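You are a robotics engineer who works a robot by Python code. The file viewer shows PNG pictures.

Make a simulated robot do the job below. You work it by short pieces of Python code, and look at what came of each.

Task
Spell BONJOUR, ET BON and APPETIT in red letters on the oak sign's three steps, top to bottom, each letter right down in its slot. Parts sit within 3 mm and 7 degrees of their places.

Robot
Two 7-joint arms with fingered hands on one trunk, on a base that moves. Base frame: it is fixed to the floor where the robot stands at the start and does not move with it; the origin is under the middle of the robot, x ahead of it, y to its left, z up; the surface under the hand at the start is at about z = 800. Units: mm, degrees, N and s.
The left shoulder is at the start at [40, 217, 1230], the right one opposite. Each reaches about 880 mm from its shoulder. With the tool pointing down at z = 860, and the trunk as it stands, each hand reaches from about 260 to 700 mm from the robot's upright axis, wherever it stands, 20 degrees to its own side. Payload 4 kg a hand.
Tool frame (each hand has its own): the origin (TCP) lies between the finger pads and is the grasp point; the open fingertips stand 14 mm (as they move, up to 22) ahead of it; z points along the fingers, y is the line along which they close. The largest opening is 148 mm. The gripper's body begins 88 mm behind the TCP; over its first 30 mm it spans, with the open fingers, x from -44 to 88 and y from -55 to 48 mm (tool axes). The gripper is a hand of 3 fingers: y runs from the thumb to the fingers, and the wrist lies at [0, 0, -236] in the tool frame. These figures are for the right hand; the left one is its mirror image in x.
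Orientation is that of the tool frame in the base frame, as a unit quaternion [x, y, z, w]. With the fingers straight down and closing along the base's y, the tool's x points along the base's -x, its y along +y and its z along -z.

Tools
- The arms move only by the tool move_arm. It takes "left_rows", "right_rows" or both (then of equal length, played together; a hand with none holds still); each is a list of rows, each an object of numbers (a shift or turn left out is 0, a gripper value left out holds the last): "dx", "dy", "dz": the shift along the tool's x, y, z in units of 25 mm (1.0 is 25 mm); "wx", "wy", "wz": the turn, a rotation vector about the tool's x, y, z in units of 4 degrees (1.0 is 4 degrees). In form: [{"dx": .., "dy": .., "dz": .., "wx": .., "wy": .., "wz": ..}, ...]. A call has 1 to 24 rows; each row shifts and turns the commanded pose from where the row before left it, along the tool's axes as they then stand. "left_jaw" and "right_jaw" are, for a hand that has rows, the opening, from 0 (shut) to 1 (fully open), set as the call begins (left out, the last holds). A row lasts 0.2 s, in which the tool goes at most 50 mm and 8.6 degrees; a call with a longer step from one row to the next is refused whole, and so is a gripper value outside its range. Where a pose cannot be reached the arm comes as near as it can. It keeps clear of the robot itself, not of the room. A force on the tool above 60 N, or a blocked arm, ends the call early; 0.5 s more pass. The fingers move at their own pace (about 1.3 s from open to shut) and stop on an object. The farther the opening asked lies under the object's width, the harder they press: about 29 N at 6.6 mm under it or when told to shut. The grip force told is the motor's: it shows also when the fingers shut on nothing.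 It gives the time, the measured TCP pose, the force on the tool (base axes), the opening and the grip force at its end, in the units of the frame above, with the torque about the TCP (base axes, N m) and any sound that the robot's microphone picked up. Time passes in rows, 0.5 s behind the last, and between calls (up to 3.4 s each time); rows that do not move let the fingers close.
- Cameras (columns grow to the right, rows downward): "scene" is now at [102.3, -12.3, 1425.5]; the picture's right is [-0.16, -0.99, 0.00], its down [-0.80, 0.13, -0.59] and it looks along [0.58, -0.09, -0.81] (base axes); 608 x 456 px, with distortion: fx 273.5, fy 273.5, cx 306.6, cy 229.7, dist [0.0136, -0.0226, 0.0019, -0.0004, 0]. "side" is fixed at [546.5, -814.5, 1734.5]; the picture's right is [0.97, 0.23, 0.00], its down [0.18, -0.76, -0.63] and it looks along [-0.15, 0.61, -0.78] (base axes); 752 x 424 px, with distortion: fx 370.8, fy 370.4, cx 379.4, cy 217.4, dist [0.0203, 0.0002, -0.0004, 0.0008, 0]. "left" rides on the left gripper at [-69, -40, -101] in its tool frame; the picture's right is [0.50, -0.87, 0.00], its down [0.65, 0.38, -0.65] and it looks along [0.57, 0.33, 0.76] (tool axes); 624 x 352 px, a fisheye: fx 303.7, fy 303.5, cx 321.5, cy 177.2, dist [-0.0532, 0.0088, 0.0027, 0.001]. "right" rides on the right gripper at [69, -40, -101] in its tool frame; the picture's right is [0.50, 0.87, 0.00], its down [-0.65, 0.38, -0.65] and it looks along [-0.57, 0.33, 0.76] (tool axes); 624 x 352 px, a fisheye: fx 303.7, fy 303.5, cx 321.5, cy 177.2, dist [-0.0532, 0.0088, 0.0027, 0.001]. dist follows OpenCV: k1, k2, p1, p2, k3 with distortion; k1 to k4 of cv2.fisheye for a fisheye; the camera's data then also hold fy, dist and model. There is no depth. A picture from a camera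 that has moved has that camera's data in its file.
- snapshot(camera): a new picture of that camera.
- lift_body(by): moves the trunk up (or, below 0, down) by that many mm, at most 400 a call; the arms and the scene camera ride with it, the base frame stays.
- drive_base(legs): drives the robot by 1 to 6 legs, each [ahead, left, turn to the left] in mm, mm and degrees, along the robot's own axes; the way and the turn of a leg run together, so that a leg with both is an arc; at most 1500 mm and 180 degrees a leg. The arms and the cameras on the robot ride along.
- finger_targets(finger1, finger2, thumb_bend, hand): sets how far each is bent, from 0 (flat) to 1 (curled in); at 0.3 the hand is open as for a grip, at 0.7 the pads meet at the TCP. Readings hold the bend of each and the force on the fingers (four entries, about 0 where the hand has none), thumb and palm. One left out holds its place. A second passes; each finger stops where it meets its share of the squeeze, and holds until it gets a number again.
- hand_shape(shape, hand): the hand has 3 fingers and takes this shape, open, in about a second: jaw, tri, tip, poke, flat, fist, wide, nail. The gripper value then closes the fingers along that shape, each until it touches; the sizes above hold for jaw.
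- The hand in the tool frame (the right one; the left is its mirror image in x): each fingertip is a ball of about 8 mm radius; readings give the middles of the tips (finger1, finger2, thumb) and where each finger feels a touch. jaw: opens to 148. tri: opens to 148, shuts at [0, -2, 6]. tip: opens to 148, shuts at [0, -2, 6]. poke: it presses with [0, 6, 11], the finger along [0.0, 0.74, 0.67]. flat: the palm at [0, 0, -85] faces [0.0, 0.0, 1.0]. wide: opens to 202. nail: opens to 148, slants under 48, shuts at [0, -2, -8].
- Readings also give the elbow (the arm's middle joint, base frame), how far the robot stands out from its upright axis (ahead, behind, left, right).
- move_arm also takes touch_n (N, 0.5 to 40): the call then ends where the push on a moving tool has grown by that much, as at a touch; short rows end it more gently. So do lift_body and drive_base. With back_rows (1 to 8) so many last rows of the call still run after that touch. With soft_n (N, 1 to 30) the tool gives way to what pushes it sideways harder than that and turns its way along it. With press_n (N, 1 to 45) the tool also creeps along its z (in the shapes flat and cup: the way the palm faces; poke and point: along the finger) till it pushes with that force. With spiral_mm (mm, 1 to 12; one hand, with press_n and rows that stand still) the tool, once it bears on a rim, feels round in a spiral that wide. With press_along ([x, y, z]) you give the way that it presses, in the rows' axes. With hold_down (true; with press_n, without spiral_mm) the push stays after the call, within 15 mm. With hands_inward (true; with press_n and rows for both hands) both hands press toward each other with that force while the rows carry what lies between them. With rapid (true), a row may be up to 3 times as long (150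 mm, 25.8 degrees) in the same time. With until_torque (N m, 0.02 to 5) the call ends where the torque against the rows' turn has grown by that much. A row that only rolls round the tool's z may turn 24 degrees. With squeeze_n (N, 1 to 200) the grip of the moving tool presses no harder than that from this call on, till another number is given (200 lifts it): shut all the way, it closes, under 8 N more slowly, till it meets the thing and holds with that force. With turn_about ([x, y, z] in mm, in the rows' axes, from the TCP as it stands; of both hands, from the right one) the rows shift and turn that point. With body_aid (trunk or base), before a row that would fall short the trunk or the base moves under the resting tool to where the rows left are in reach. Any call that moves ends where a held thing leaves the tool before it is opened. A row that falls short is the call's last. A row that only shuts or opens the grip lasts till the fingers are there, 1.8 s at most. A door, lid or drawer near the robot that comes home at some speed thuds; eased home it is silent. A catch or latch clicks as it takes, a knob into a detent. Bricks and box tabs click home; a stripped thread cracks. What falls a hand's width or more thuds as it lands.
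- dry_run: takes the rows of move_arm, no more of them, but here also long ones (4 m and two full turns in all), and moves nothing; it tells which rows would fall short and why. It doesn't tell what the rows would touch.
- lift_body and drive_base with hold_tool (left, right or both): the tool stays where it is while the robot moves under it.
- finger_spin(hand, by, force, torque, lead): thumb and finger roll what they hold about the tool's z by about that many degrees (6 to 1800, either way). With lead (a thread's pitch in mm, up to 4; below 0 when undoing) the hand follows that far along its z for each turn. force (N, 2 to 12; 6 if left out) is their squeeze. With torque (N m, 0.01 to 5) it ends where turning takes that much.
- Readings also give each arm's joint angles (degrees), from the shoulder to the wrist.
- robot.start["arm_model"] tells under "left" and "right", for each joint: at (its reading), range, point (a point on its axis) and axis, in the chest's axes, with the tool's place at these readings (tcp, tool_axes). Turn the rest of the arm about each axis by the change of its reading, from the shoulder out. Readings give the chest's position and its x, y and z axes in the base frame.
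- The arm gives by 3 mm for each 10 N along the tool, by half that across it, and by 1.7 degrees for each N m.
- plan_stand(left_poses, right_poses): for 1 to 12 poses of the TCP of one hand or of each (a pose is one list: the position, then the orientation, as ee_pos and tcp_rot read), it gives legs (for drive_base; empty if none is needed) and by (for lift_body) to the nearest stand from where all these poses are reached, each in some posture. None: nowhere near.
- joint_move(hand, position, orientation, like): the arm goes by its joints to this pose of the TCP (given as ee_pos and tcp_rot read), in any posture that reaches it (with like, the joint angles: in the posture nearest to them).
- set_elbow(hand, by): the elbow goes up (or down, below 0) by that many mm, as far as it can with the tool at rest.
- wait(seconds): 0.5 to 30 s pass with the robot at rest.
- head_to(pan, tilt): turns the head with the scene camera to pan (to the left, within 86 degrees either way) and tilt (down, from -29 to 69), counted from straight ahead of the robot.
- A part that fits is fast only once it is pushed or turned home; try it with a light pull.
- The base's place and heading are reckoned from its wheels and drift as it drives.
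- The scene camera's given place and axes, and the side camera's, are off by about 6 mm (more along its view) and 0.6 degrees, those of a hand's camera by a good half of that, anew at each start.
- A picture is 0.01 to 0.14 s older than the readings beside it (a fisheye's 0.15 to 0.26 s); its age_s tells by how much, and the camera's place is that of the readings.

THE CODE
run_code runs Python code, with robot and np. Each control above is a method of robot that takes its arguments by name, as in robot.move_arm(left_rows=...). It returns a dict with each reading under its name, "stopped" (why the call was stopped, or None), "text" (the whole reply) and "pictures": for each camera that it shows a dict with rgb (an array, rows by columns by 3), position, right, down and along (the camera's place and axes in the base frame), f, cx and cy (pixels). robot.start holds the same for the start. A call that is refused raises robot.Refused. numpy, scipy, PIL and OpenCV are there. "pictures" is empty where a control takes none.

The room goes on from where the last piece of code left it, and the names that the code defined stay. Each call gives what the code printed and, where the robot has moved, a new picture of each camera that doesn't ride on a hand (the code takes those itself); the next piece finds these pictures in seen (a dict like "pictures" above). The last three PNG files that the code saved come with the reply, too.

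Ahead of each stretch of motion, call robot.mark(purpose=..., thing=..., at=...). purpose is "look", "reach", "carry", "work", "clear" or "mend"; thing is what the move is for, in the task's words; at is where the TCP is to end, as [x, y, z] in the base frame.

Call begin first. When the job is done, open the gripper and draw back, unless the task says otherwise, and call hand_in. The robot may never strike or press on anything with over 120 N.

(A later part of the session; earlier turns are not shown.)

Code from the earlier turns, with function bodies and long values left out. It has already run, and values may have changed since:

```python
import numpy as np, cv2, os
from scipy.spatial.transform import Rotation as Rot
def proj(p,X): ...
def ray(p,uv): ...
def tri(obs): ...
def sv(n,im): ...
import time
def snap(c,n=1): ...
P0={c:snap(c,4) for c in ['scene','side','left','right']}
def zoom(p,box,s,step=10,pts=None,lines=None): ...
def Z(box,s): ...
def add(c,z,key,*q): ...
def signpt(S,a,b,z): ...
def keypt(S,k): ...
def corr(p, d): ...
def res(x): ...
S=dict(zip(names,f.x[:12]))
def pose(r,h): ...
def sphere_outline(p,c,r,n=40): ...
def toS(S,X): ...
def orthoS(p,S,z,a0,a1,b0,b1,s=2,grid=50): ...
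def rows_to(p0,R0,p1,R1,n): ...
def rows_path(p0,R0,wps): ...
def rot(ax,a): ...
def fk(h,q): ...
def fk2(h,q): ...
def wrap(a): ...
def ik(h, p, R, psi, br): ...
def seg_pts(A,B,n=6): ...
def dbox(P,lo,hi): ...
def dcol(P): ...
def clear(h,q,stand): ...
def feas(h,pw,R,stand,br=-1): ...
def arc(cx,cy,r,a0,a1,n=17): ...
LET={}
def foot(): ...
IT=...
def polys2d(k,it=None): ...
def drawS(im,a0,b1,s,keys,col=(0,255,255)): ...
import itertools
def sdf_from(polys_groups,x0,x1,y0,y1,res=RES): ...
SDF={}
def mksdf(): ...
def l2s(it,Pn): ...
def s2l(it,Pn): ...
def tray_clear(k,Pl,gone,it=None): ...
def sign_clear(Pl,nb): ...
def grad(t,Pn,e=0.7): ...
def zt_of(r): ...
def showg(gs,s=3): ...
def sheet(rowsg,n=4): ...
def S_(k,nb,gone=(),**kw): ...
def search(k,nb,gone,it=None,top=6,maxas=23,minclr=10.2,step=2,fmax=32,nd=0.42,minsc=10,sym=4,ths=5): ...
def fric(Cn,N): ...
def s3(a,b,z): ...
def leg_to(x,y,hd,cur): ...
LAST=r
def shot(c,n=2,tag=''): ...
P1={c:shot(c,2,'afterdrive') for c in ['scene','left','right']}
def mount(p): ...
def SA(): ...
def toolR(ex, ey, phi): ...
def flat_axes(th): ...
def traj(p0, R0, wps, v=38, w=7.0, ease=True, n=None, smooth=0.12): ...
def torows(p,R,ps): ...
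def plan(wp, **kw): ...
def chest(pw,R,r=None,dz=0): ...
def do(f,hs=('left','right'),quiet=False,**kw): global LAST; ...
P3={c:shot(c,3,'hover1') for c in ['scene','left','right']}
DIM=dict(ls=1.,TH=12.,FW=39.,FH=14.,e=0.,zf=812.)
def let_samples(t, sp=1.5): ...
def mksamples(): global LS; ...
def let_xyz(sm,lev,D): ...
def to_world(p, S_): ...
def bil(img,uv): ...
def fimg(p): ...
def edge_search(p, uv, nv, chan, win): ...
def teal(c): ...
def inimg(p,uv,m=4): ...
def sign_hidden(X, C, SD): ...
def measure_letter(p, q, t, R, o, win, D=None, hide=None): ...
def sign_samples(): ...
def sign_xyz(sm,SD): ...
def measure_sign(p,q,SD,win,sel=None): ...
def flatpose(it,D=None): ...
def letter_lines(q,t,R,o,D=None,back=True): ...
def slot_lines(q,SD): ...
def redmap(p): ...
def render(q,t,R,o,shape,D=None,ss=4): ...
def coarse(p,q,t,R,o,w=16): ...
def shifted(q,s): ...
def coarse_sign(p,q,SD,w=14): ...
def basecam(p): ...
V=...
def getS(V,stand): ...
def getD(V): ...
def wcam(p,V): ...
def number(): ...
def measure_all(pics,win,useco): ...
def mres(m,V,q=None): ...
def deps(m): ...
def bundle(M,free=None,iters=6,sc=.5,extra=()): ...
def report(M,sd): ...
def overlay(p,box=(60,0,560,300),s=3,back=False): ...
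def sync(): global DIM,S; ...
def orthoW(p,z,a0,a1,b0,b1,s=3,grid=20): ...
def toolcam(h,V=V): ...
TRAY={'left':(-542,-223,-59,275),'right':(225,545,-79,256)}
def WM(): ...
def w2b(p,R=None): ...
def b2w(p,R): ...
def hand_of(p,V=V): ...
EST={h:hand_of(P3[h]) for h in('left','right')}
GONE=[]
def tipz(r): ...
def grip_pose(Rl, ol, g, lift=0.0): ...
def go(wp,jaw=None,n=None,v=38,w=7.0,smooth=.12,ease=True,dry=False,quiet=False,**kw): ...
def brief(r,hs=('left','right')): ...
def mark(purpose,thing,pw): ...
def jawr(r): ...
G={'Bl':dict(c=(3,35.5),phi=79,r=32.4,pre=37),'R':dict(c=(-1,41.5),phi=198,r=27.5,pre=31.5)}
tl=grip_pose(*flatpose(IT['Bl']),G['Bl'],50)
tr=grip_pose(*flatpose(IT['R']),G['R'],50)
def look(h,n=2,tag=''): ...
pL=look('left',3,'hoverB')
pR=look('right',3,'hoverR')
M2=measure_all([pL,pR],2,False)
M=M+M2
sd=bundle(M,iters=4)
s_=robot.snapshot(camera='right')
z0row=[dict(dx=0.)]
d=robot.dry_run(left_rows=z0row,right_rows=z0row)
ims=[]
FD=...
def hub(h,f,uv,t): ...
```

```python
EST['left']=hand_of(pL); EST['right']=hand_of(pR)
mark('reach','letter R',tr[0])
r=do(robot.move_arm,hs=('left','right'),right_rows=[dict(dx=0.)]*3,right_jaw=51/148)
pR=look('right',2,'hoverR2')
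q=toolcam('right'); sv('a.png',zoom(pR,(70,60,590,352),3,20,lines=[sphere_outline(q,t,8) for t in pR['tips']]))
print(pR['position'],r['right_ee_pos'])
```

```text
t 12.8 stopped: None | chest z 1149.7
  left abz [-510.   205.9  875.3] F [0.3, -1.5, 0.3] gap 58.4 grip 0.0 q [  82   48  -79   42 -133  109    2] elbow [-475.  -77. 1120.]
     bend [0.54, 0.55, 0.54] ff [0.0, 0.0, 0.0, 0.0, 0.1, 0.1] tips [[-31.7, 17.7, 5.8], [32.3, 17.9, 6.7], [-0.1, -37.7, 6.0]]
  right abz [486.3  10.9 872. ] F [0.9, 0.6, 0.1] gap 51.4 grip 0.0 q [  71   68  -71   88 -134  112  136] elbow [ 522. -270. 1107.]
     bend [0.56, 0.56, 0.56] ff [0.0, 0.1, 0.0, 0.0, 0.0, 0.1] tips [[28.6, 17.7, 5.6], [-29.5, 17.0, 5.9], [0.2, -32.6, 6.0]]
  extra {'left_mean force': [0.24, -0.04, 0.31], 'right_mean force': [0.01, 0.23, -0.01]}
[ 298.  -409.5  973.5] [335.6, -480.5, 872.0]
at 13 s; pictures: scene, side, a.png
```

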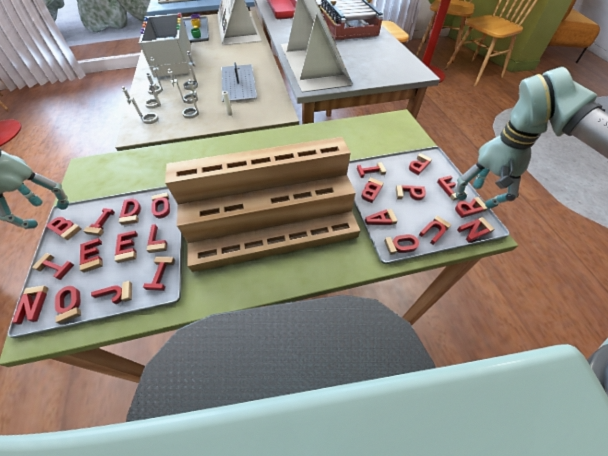

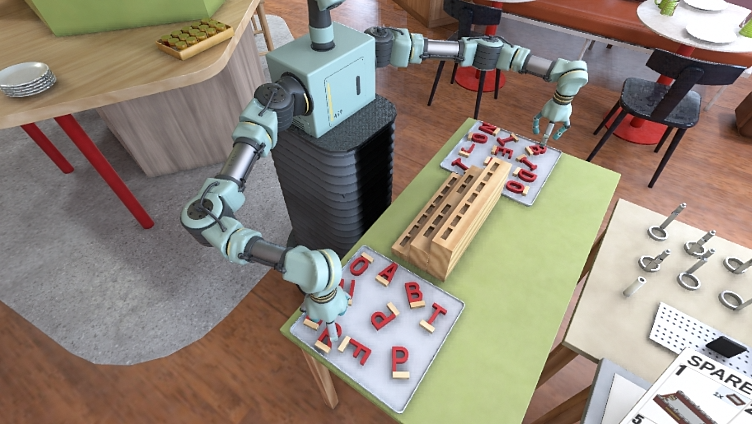

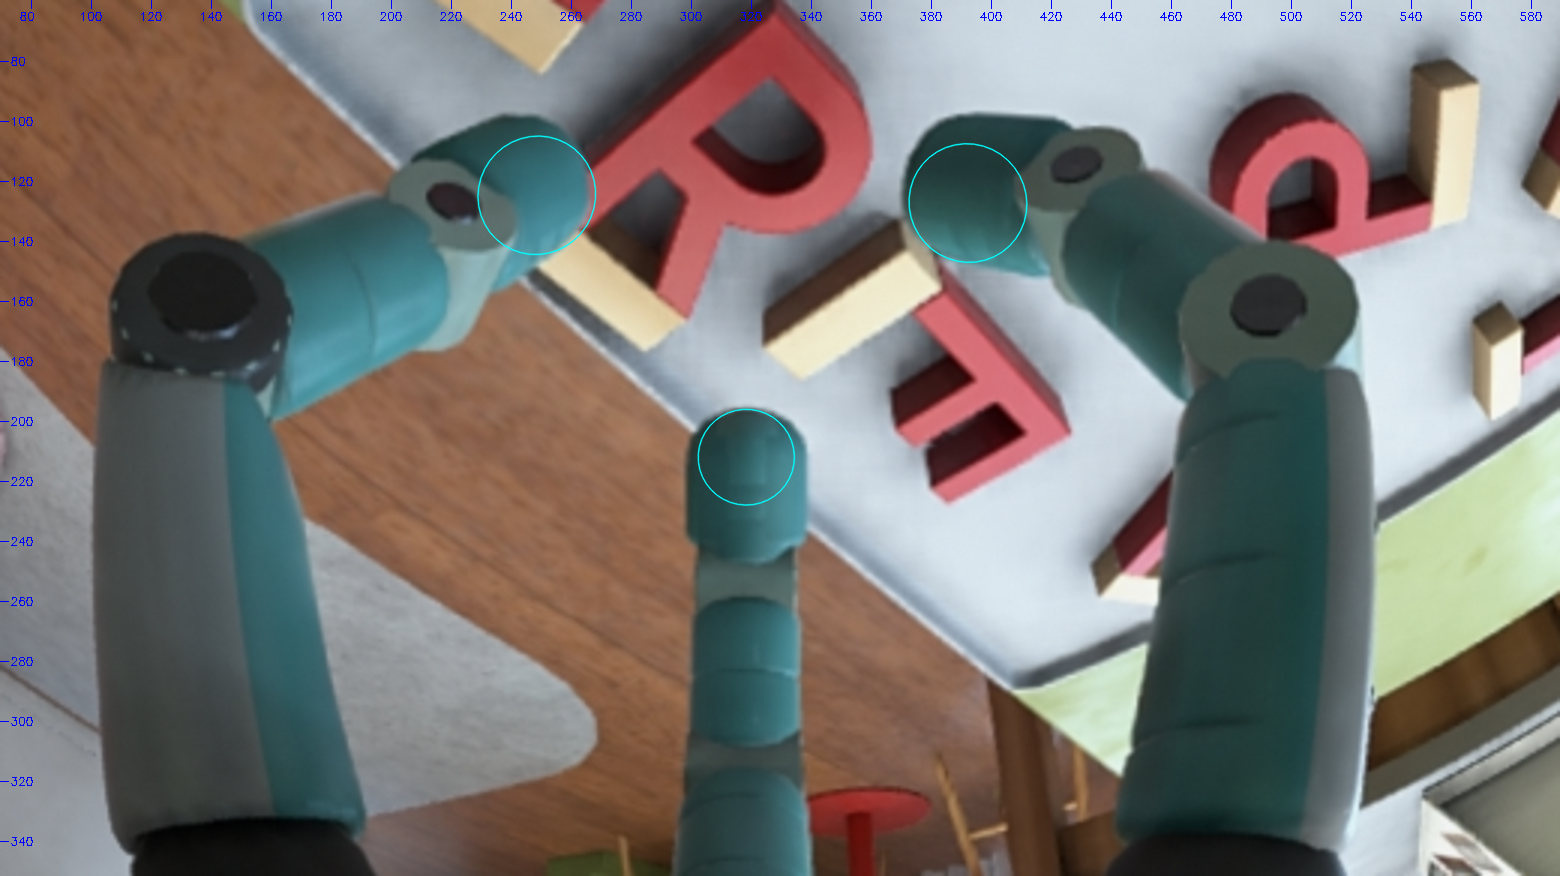

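```python
def cmd_offset():
    d=robot.dry_run(left_rows=z0row,right_rows=z0row); o={}
    for h in('left','right'):
        t,R=pose(LAST,h); o[h]=((np.array(d[h+' fingertips at the last pose, as now bent (base frame)'])-t)@R-np.array(LAST[h+'_fingertips'])).mean(0)
    return o
print(cmd_offset())
for nm,h,f,a,b,tp in [('R th','right',2,(221,126.7),(137.3,156.7),pR['tips'][2]),('R f1','right',0,(428.7,114.3),(492.3,161.3),pR['tips'][0])]:
    A=hub(h,f,a,9.5); K=hub(h,f,b,11 if f==0 else 13); T=np.array([tp@FD[h][f],tp[2]])
    print(nm,'tip',T.round(1),'distal hub',A.round(1),'knuckle',K.round(1),'slant',np.degrees(np.arctan2(A[0]-T[0],T[1]-A[1])).round(),np.degrees(np.arctan2(K[0]-A[0],A[1]-K[1])).round())
# slot depth from the close picture of the left camera
q=wcam(P1['left'],V); Ls=slot_lines(q,S); Lb=[]
for stp,a in [(1,-2.5),(1,-1.5),(0,-3),(0,-2)]:
    g=np.array([(-.5,-.5),(.5,-.5),(.5,.5),(-.5,.5),(-.5,-.5)]); Lb.append(proj(q,np.c_[a*S['pitch']+g[:,0]*S['sw'],stp*S['D']+S['sb']+g[:,1]*S['sd'],np.full(5,S['z0']+S['h1']+stp*S['dh']-14)]))
g_=dict(P1['left']); g_['rgb']=(255*(P1['left']['rgb']/255.)**.55).astype(np.uint8)
a_=np.hstack([zoom(g_,(335,0,425,85),8,0),zoom(g_,(335,0,425,85),8,0,lines=Lb)])
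p=P0['right']; q=wcam(p,V); Lb=[]
for stp,a in [(1,2.5),(1,1.5),(0,3),(0,2)]:
    Lb.append(proj(q,np.c_[a*S['pitch']+g[:,0]*S['sw'],stp*S['D']+S['sb']+g[:,1]*S['sd'],np.full(5,S['z0']+S['h1']+stp*S['dh']-14)]))
g_=dict(p); g_['rgb']=(255*(p['rgb']/255.)**.55).astype(np.uint8)
sv('a.png',np.vstack([a_,np.hstack([zoom(g_,(265,60,355,160),8,0),zoom(g_,(265,60,355,160),8,0,lines=Lb)])]))
```

```text
{'left': array([0.25, 0.26, 0.13]), 'right': array([ 1.11,  2.71, -2.52])}
R th tip [32.6  6. ] distal hub [ 41.6 -16. ] knuckle [ 57.7 -46.3] slant 22.0 28.0
R f1 tip [33.6  5.6] distal hub [ 47.9 -12. ] knuckle [ 56.7 -44.5] slant 39.0 15.0
at 13 s; pictures: scene, side, a.png
```

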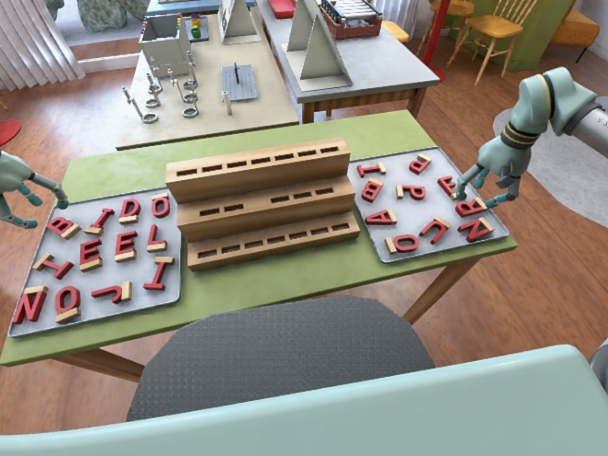

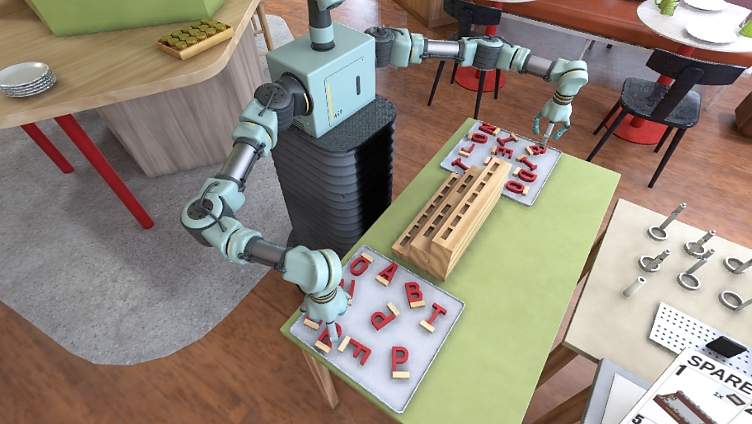

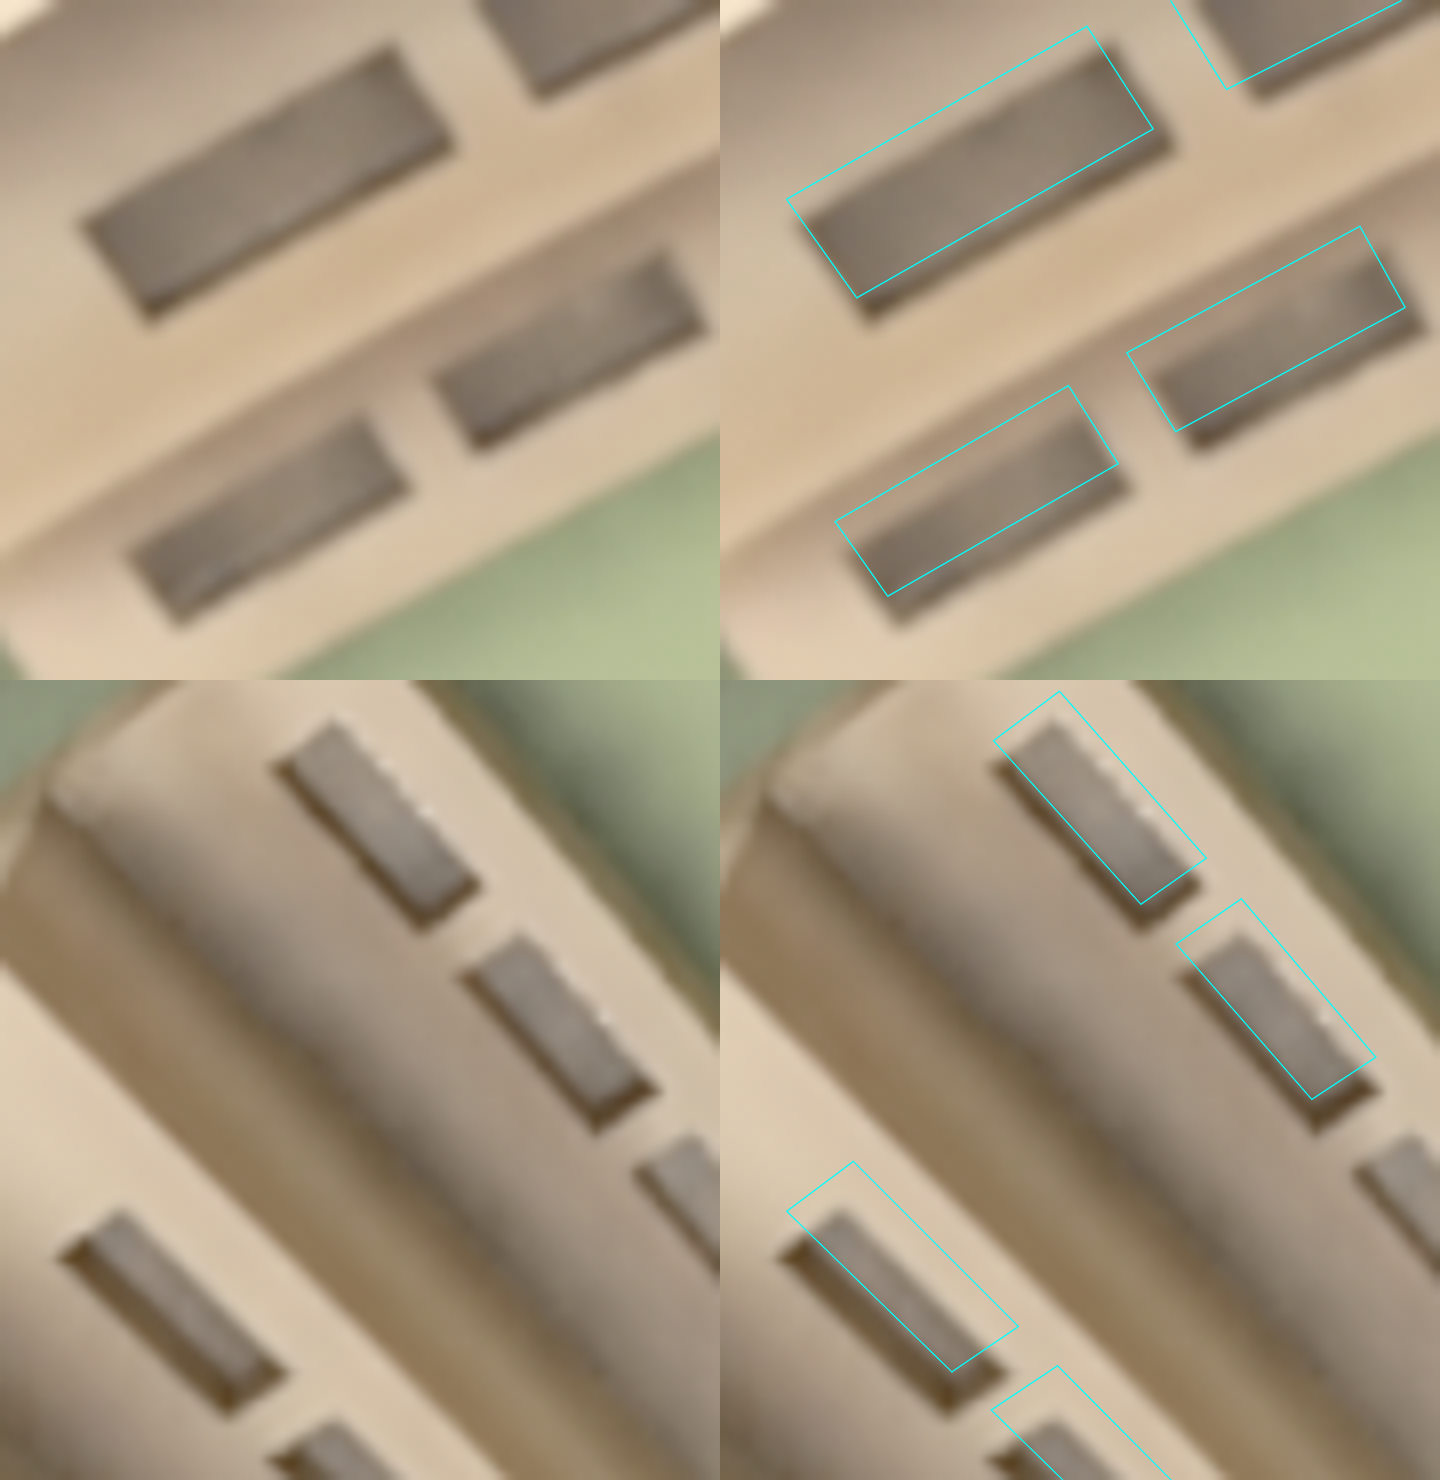

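```python
def chain(thumb):
    a,b=np.radians((25,30) if thumb else (42,20)); s=np.array([0,4,8,12,17,23.5]); m=np.array([6,14,24,34.5])
    dr=np.r_[s*np.sin(a),23.5*np.sin(a)+m*np.sin(b)]; dn=np.r_[s*np.cos(a),23.5*np.cos(a)+m*np.cos(b)]
    return dr,dn,np.r_[8.2,8.8,9.3,9.7,10,10.3,9.8,9.5,9.5,11.5]
NB=-3.6   # ball centre behind the letter's face
PITCH=50.96
def obst2d(k,Pl,gone,it):
    Ps=l2s(it,Pl); T=TRAY['left' if it[1]<0 else 'right']
    rim=np.minimum(np.minimum(Ps[...,0]-T[0],T[1]-Ps[...,0]),np.minimum(Ps[...,1]-T[2],T[3]-Ps[...,1])); d=np.full(rim.shape,99.)
    for j,jt in IT.items():
        if j==k or j in gone or np.hypot(jt[1]-it[1],jt[2]-it[2])>160: continue
        d=np.minimum(d,SDF[jt[0]](s2l(jt,Ps)))
    return d,rim
def d3(s,n): return np.where(n>0,np.hypot(np.maximum(s,0),n),s)
def clr_tray(k,B,d,thumb,gone,it,nb_=None):
    dr,dn,rho=[a[:6] for a in chain(thumb)]; Pl=B[...,None,:]+dr[:,None]*d[...,None,:]; n=(NB if nb_ is None else nb_)+dn
    o,rim=obst2d(k,Pl,gone,it)
    return (np.minimum(d3(np.minimum(o,SDF[it[0]](Pl)),n),d3(rim,n+5.5))-rho).min(-1)
def clr_sign(B,d,thumb,nb):
    dr,dn,rho=chain(thumb); Pl=B[...,None,:]+dr[:,None]*d[...,None,:]; n=NB+dn
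    stp=(d3(Pl[...,1],n-15.2)-rho).min(-1); c=np.full(stp.shape,30.)
    for t,off in zip(nb,(-PITCH,PITCH)):
        if t:
            for up in(0,5,10,15): c=np.minimum(c,(d3(SDF[t](Pl[...,:6,:]+[-off,up]),n[:6]-1)-rho[:6]).min(-1))
    return stp,c
def search3(k,h,nb,gone,it=None,top=4,maxas=23,step=1.5,ths=5,fmax=32,nd=.42,mint=0.,minstep=-5,minnb=0,sym=4,camok=lambda a:np.sin(np.radians(a))>-.35,symtol=2.5):
    it=it or IT[k]; t=it[0]; rs=np.arange(11,58,.5); out=[]
    cs=np.array([(x,y) for x in np.arange(-27,27.1,step) for y in np.arange(18,66.1,step)]); dl=np.array([2.,3,4,5,6,7])
    for th in np.arange(0,120,ths):
        cand=[]
        for i in range(3):
            d=np.array([np.cos(np.radians(th+120*i)),np.sin(np.radians(th+120*i))])
            v=SDF[t](cs[:,None]+rs[None,:,None]*d); ci,ri=np.nonzero((v[:,:-1]<8)&(v[:,1:]>=8))
            r=rs[ri]+.5*(8-v[ci,ri])/(v[ci,ri+1]-v[ci,ri]); B=cs[ci]+r[:,None]*d
            m=(grad(t,B)@d>nd)&(B[:,1]>10); ci,r,B=ci[m],r[m],B[m]; Dd=[]
            for thumb in(0,1):
                cl=clr_tray(k,B[:,None]+dl[None,:,None]*d,d,thumb,gone,it); stp,nc=clr_sign(B+1.5*d,d,thumb,nb); D={}
                for j in np.nonzero((cl.max(1)>mint)&(stp>minstep)&(nc>minnb))[0]: D.setdefault(ci[j],[]).append(np.r_[r[j],stp[j],nc[j],cl[j]])
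                Dd.append(D)
            cand.append(Dd)
        for ti in range(3):
            phi=th+120*ti
            if not camok(phi+(60 if h=='left' else -60)): continue
            Ds=[cand[(ti+j)%3][int(j==0)] for j in range(3)]
            for c in set(Ds[0])&set(Ds[1])&set(Ds[2]):
                for tr in itertools.product(Ds[0][c],Ds[1][c],Ds[2][c]):
                    tr=np.array(tr); r=tr[:,0]
                    if np.ptp(r)>maxas: continue
                    if np.ptp(r)<=symtol: cl=np.minimum(tr[:,3:].min(0),4); j=cl.argmax(); ct=cl[j]; de=np.full(3,dl[j])
                    else: cl=np.minimum(tr[:,3:],4); ct=cl.max(1).min(); de=dl[cl.argmax(1)]
                    if ct>mint: out.append(np.r_[cs[c],phi,r,ct,tr[:,1].min(),tr[:,2].min(),de])
    if not out: return []
    G_=np.array(out); ang=np.radians(G_[:,2:3]+[0,120,240]); Dn=np.stack([np.cos(ang),np.sin(ang)],-1); B=G_[:,None,:2]+G_[:,3:6,None]*Dn
    base=4*np.maximum(3-G_[:,6],0)+1.5*np.maximum(1.5-G_[:,7],0)+3*np.maximum(3-G_[:,8],0)+sym*(np.ptp(G_[:,3:6],axis=1)>symtol)+.1*np.ptp(G_[:,3:6],axis=1)
    o=np.argsort(base)[:5000]; G_,B,base=G_[o],B[o],base[o]
    def fr(B):
        n=grad(t,B); Cn=B-n*SDF[t](B)[...,None]
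        return np.concatenate([fric(Cn[i:i+500],-n[i:i+500]) for i in range(0,len(B),500)]),Cn
    f0,Cn=fr(B); m=f0<fmax; G_,B,f0,Cn,base=G_[m],B[m],f0[m],Cn[m],base[m]
    if not len(G_): return []
    fw=f0.copy()
    for e in [(1.5,0),(-1.5,0),(0,1.5),(0,-1.5)]:
        Bp=B+e
        for _ in range(3): Bp=Bp+grad(t,Bp)*np.clip(8-SDF[t](Bp),-3,3)[...,None]
        fw=np.maximum(fw,fr(Bp)[0])
    sides=np.linalg.norm(Cn-np.roll(Cn,1,1),axis=-1); e1=Cn[:,1]-Cn[:,0]; e2=Cn[:,2]-Cn[:,0]; hgt=np.abs(e1[:,0]*e2[:,1]-e1[:,1]*e2[:,0])/sides.max(1)
    cost=base+.4*f0+.4*fw-.35*np.minimum(hgt,25); res=[]
    for i in np.argsort(cost):
        if any(np.linalg.norm(B[i]-q['B'],axis=-1).max()<9 for q in res): continue
        res.append(dict(k=k,h=h,c=G_[i,:2],phi=G_[i,2],r=G_[i,3:6],clr=G_[i,6],stp=G_[i,7],sc=G_[i,8],dl=G_[i,9:12],f0=f0[i],fw=fw[i],cost=cost[i],B=B[i],nb=nb,gone=gone,it=it))
        if len(res)>=top: break
    return res
def showg(gs,s=3):
    ims=[]
    for g in gs:
        im=np.full((130*s,130*s,3),235,np.uint8); f=lambda q:np.round((np.c_[np.array(q)[:,0]+65,105-np.array(q)[:,1]]*s)*16).astype(np.int32)
        k=g['k']; it=g.get('it') or IT[k]
        for j in IT:
            if j!=k and j not in g.get('gone',[]):
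                for q in polys2d(j): cv2.polylines(im,[f(s2l(it,q))],True,(130,130,130),1,cv2.LINE_AA,4)
        T=TRAY['left' if it[1]<0 else 'right']; cv2.polylines(im,[f(s2l(it,[(T[0],T[2]),(T[1],T[2]),(T[1],T[3]),(T[0],T[3])]))],True,(80,80,80),2,cv2.LINE_AA,4)
        for t,off in zip(g['nb'],(-PITCH,PITCH)):
            if t:
                for q in LET[t]: cv2.polylines(im,[f(np.array(q)+[off,0])],True,(0,170,0),1,cv2.LINE_AA,4)
        cv2.fillPoly(im,[f(q) for q in LET[it[0]]],(210,60,60),cv2.LINE_AA,4); cv2.fillPoly(im,[f(foot())],(220,190,130),cv2.LINE_AA,4)
        for j,b in enumerate(g['B']):
            col=(150,0,200) if j==0 else (0,90,200); d=(b-g['c'])/np.linalg.norm(b-g['c']); dr,dn,rho=chain(j==0)
            for a_,n_,r_ in zip(dr[:4],NB+dn[:4],rho[:4]): cv2.circle(im,tuple(f([b+a_*d])[0]),int(np.sqrt(max(r_**2-max(n_,0)**2,1))*s*16),col,2 if a_==0 else 1,cv2.LINE_AA,4)
            cv2.polylines(im,[f([b,g['c']])],False,col,1,cv2.LINE_AA,4)
        a=np.radians(g['phi']+(60 if g['h']=='left' else -60)); cv2.circle(im,tuple(f([g['c']+48*np.array([np.cos(a),np.sin(a)])])[0]),6*16,(0,0,0),-1,cv2.LINE_AA,4)
        cv2.putText(im,'%s c%.0f f%.0f/%.0f tray%.1f step%.1f nb%.1f'%(k,g['cost'],g['f0'],g['fw'],g['clr'],g['stp'],g['sc']),(3,14),0,.5,(0,0,0),1)
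        cv2.putText(im,'c(%.1f,%.1f) phi%.0f r%s dl%s'%(*g['c'],g['phi'],np.round(g['r']).astype(int),g['dl'].astype(int)),(3,32),0,.45,(0,0,0),1)
        im[-1]=0; im[:,-1]=0; ims.append(im)
    return ims
t0=time.time()
gB=search3('Bl','left',(None,None),()); gBs=search3('Bl','left',(None,None),(),maxas=2.5,minstep=-8,step=1)
gR=search3('R','right',(None,None),(),mint=-1); gR2=search3('R','right',(None,None),('Nr',))
sv('a.png',sheet([gB,gBs,gR,gR2])); print(time.time()-t0)
```

```text
29.317452669143677
at 13 s; pictures: a.png
```

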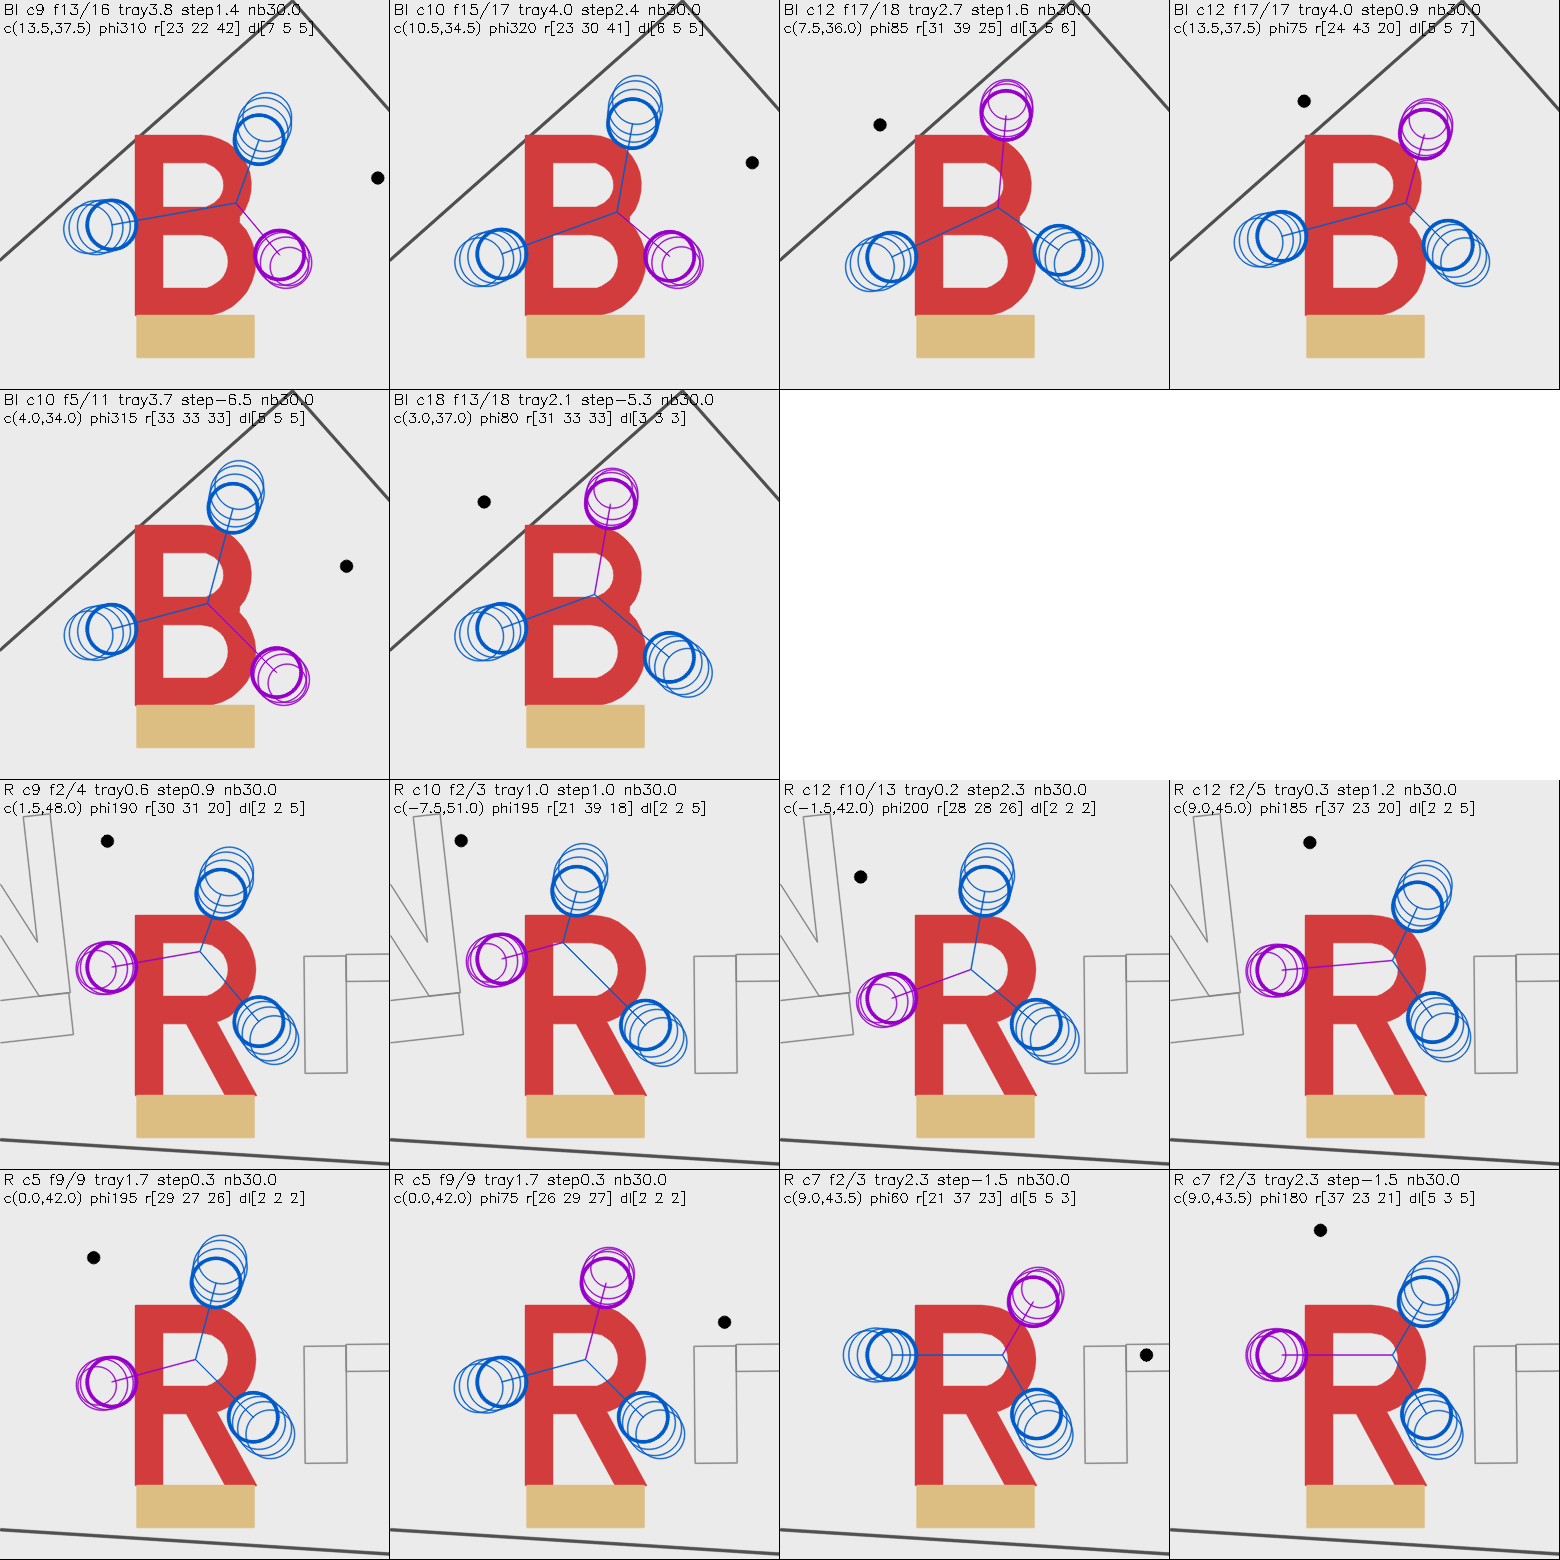

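```python
def tipz(r): return 6.
def tips_l(h,Rl,ol,hp,tips=None):
    tips=np.array(LAST[h+'_fingertips']) if tips is None else tips
    return (hp[0]+tips@hp[1].T-ol)@Rl
def check_tray(k,h,hp,tips=None):
    Rl,ol=flatpose(IT[k]); T=tips_l(h,Rl,ol,hp,tips); out=[]
    for i in range(3):
        d=(hp[1]@FD[h][i])@Rl; out.append(float(clr_tray(k,T[i,:2][None],d[:2][None],i==2,GONE,IT[k])[0]))
    return np.round(out,1),T.round(1).tolist()
for c,phi in [((3.5,36.5),82),((4.5,35.5),82),((4.5,35.5),80),((5,35),82),((4,34.5),83)]:
    print(c,phi,*check_tray('Bl','left',grip_pose(*flatpose(IT['Bl']),dict(c=c,phi=phi,r=32))))
```

```text
(3.5, 36.5) 82 [ 2.3  5.  -0.5] [[-30.4, 23.4, -3.7], [33.0, 14.3, -4.6], [8.6, 73.8, -3.9]]
(4.5, 35.5) 82 [1.3 6.1 0.8] [[-29.4, 22.4, -3.7], [34.0, 13.3, -4.6], [9.6, 72.8, -3.9]]
(4.5, 35.5) 80 [1.7 5.5 1.6] [[-29.8, 23.6, -3.7], [33.2, 12.3, -4.6], [10.9, 72.6, -3.9]]
(5, 35) 82 [0.8 6.7 1.3] [[-28.9, 21.9, -3.7], [34.5, 12.8, -4.6], [10.1, 72.3, -3.9]]
(4, 34.5) 83 [1.5 6.1 0.7] [[-29.6, 20.8, -3.7], [33.9, 12.8, -4.6], [8.5, 71.9, -3.9]]
at 13 s; pictures: none, as the robot has not moved
```

```python
def locate(h,n=2,tag='',co=True,letters=None,show=True):
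    # picture pose against the map; updates EST
    p=look(h,n,tag)
    m=measure_all([p],2.5,co); m=[x for x in m if letters is None or x['k'] is None or x['k'] in letters]
    bundle(m,free=lambda k:k.startswith('pic'),iters=4,sc=1.)
    m=measure_all([p],2,False); m=[x for x in m if (letters is None or x['k'] is None or x['k'] in letters)]
    m=[x for x in m if np.median(np.abs(mres(x,V)))<.6]
    bundle(m,free=lambda k:k.startswith('pic'),iters=3); hp=hand_of(p)
    if show: print(' locate',h,[(x['k'],len(x['uv']),round(float(np.median(np.abs(mres(x,V)))),2)) for x in m],'\n   pic',V['pic%d'%p['id']],'moved from estimate',hp[0]-EST[h][0],np.degrees(Rot.from_matrix(hp[1]@EST[h][1].T).as_rotvec()))
    EST[h]=hp; p['meas']=m; return p
G['Bl']=dict(c=(4.2,35.5),phi=81,r=32.4)
t1=grip_pose(*flatpose(IT['Bl']),G['Bl'],13)
mark('reach','letter B',grip_pose(*flatpose(IT['Bl']),G['Bl'])[0])
r=go({'left':[t1]},v=18)
p=locate('left'); print(check_tray('Bl','left',EST['left'])); print(cmd_offset())
sv('a.png',overlay(p,(130,0,530,280),3.5))
```

```text
t 14.2 stopped: None | chest z 1149.7
  left abz [-507.2  210.7  832.2] F [0.5, 0.6, -0.2] gap 58.4 grip 0.0 q [  78   45  -76   37 -131  104    4] elbow [-464.  -70. 1096.]
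     bend [0.54, 0.55, 0.54] ff [0.0, 0.0, 0.0, 0.1, 0.0, 0.0] tips [[-31.7, 17.7, 5.8], [32.3, 17.9, 6.7], [-0.1, -37.7, 6.0]]
 locate left [('Nl', 60, 0.38), ('On', 211, 0.23), ('J', 169, 0.24), ('T1', 69, 0.12), ('T2', 207, 0.25), ('E1', 71, 0.14), ('E2', 87, 0.16), ('L', 61, 0.16), ('Bl', 242, 0.48), ('I', 166, 0.41), ('D', 137, 0.39), ('Of', 155, 0.2)] 
   pic [-0.   -1.28 -0.2   0.08 -0.06 -0.1 ] moved from estimate [-0.25  1.73  0.66] [-0.22 -0.09  0.09]
(array([0.6, 6.4, 0.8]), [[-28.7, 24.2, 10.0], [34.5, 14.1, 9.1], [11.1, 74.1, 9.6]])
{'left': array([-2.8 ,  0.81,  0.03]), 'right': array([ 1.51,  2.61, -2.22])}
at 14 s; pictures: scene, side, a.png
```

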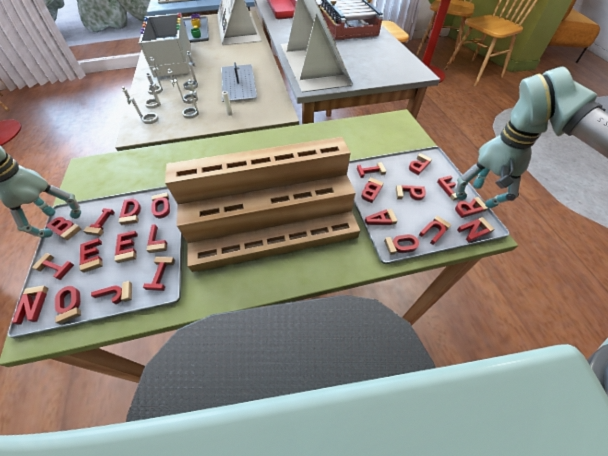

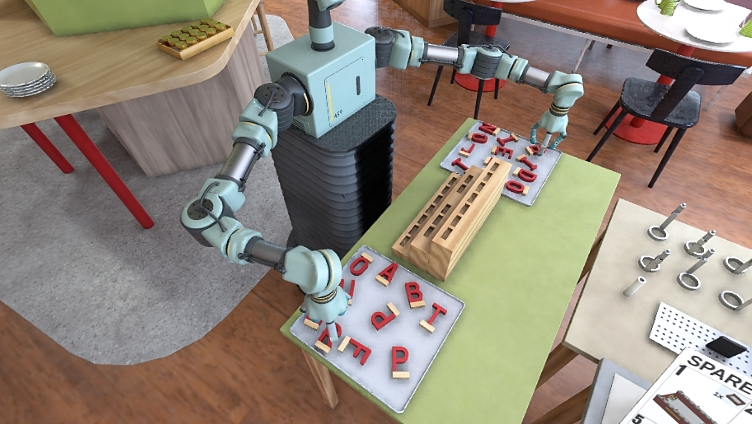

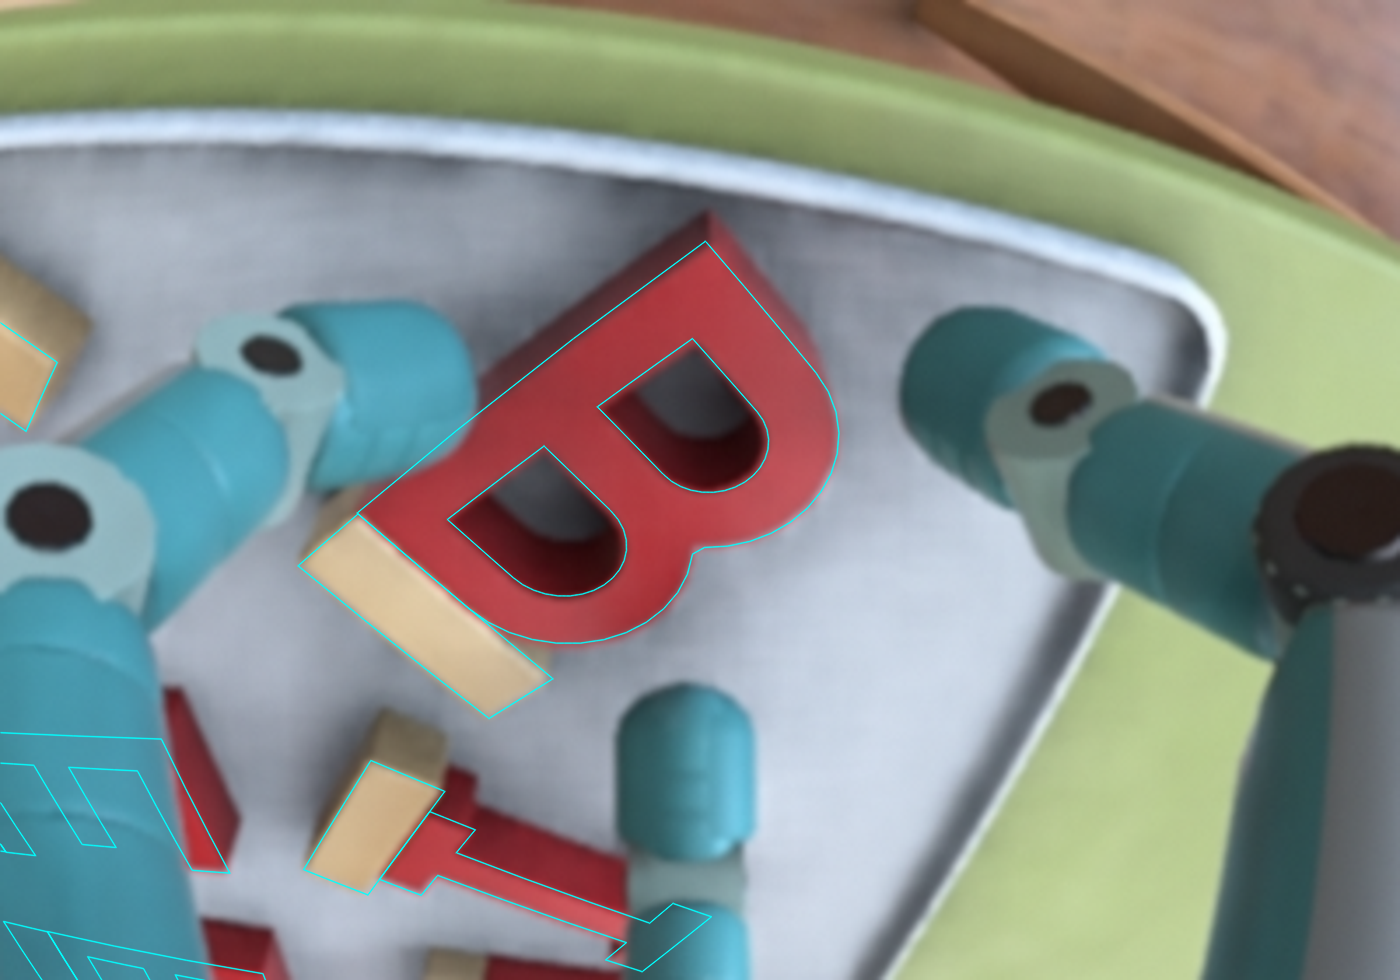

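```python
TRAY['left']=(-545,-223,-59,275)
G['Bl']=dict(c=(3.2,35.7),phi=81.5,r=32.4)
ps=[grip_pose(*flatpose(IT['Bl']),G['Bl'],l) for l in (10,6.5,4,2.5,1.5,.6,-.2,-1,-1.8,-2.6,-3.4,-4.2,-5)]
rows=torows(*EST['left'],ps)
r=do(robot.move_arm,hs=('left',),left_rows=rows,touch_n=2.0); print(r['text'][:400])
EST['left']=b2w(*pose(r,'left'))
p=locate('left'); print(EST['left'][0],DIM['zf'],check_tray('Bl','left',EST['left'])); print(cmd_offset())
sv('a.png',overlay(p,(130,0,530,280),3.5))
```

```text
t 16.3 stopped: stopped in row 8 (left hand): the force on the tool changed by as much as was asked; the commanded pose now lies on the row's line, as far along as the tool got | chest z 1149.7
  left abz [-509.4  206.4  819.4] F [0.4, 0.1, 2.0] gap 58.3 grip 0.0 q [  76   46  -76   39 -131  101    6] elbow [-469.  -74. 1087.]
     bend [0.54, 0.55, 0.54] ff [0.7, 0.5, 0.1, 0.0, 0.0, 0.0] tips [[-31.7, 17.7, 5.8], [32.3, 17.9, 6.7], [-0.1, -37.7, 6.0]]
  extra {'left_touch': [[-29.9, 22.2, 14.8], [28.2, 21.7, 15.3], None], 'stopped in row 8 (left hand)': "the force on the tool changed by as much as was asked; the commanded pose now lies on the row's line, as far along as the tool got"}
t: 16.3
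left_ee_pos: [893.8, 366.9, 819.4]
left_tcp_rot: [0.807, -0.591, 0.002, -0.003]
left_wrist_force: [0.4, 0.1, 2.0]
left_torque: [0.02, 0.04, 0.02]
left_finger_gap: 58.3
left_gripper_force: 0.0
left_shape: jaw
left_bend: [0.54, 0.55, 0.54]
left_finger forces: [0.7, 0.5, 0.1, 0.0, 0.0, 0.0]
left_fingertips: [[-31.7, 17.7, 5.8], [32.3, 17.9, 6.7], [-0.1, -37.7, 6.0]]
left_touch: [[-29.9, 22.2,
 locate left [('On', 153, 0.31), ('J', 156, 0.19), ('T1', 81, 0.16), ('T2', 202, 0.25), ('E1', 59, 0.16), ('E2', 75, 0.14), ('L', 47, 0.16), ('Bl', 251, 0.51), ('I', 149, 0.4), ('D', 126, 0.4), ('Of', 144, 0.16)] 
   pic [ 0.54 -0.59  1.45  0.09  0.1  -0.11] moved from estimate [ 0.08  0.42 -1.42] [0.01 0.06 0.19]
[-509.36  206.82  817.98] 803.8335315746431 (array([2.9, 4.5, 2.8]), [[-31.0, 22.4, -4.4], [32.3, 12.8, -5.4], [8.4, 72.5, -4.2]])
{'left': array([-0.1 ,  0.21,  0.24]), 'right': array([ 0.36, -0.73, -1.07])}
at 16 s; pictures: scene, side, a.png
```

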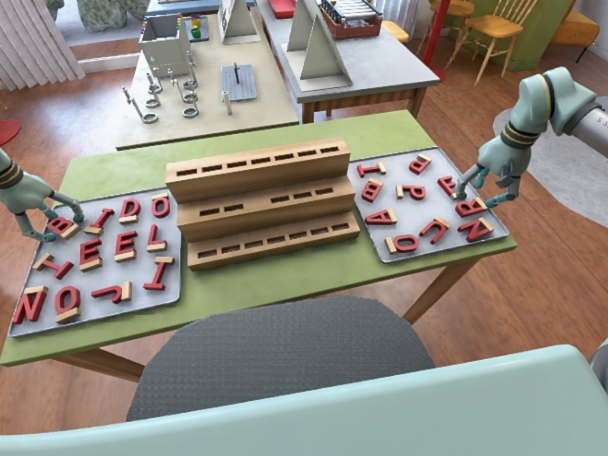

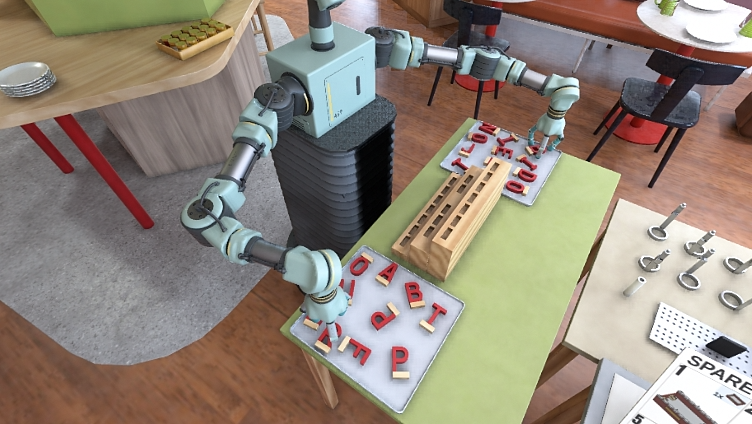

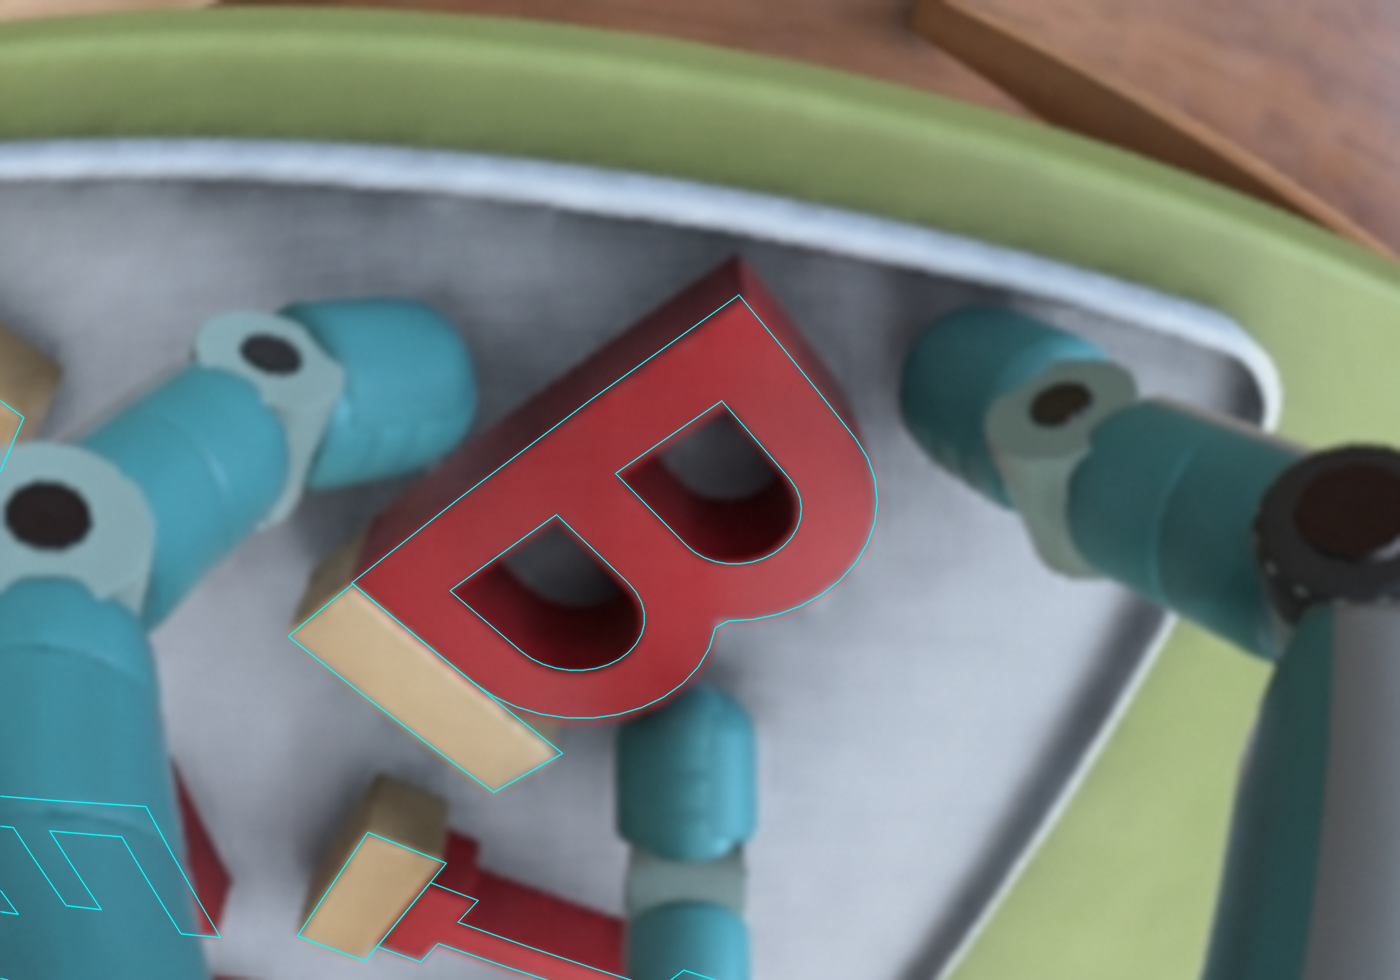

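```python
mark('reach','letter B',EST['left'][0])
r=do(robot.move_arm,hs=('left',),left_rows=[dict(dz=-0.5/25)],left_jaw=0.,squeeze_n=14.)
p=look('left',2,'gripB')
sv('a.png',zoom(p,(130,0,530,280),3.5,0))
```

```text
t 17.6 stopped: None | chest z 1149.7
  left abz [-509.8  208.4  819.9] F [0.0, 0.6, 0.0] gap 41.5 grip 13.9 q [  76   46  -76   39 -131  101    6] elbow [-466.  -73. 1089.]
     bend [0.62, 0.61, 0.6] ff [8.4, 10.3, 0.0, 0.0, 4.9, 0.1] tips [[-23.1, 8.7, 2.5], [23.4, 11.2, 3.6], [0.5, -21.6, 2.4]]
  extra {'left_touch': [[-17.6, 8.8, 3.3], [18.1, 11.7, 3.6], [0.0, -15.2, 3.2]]}
at 18 s; pictures: scene, side, a.png
```

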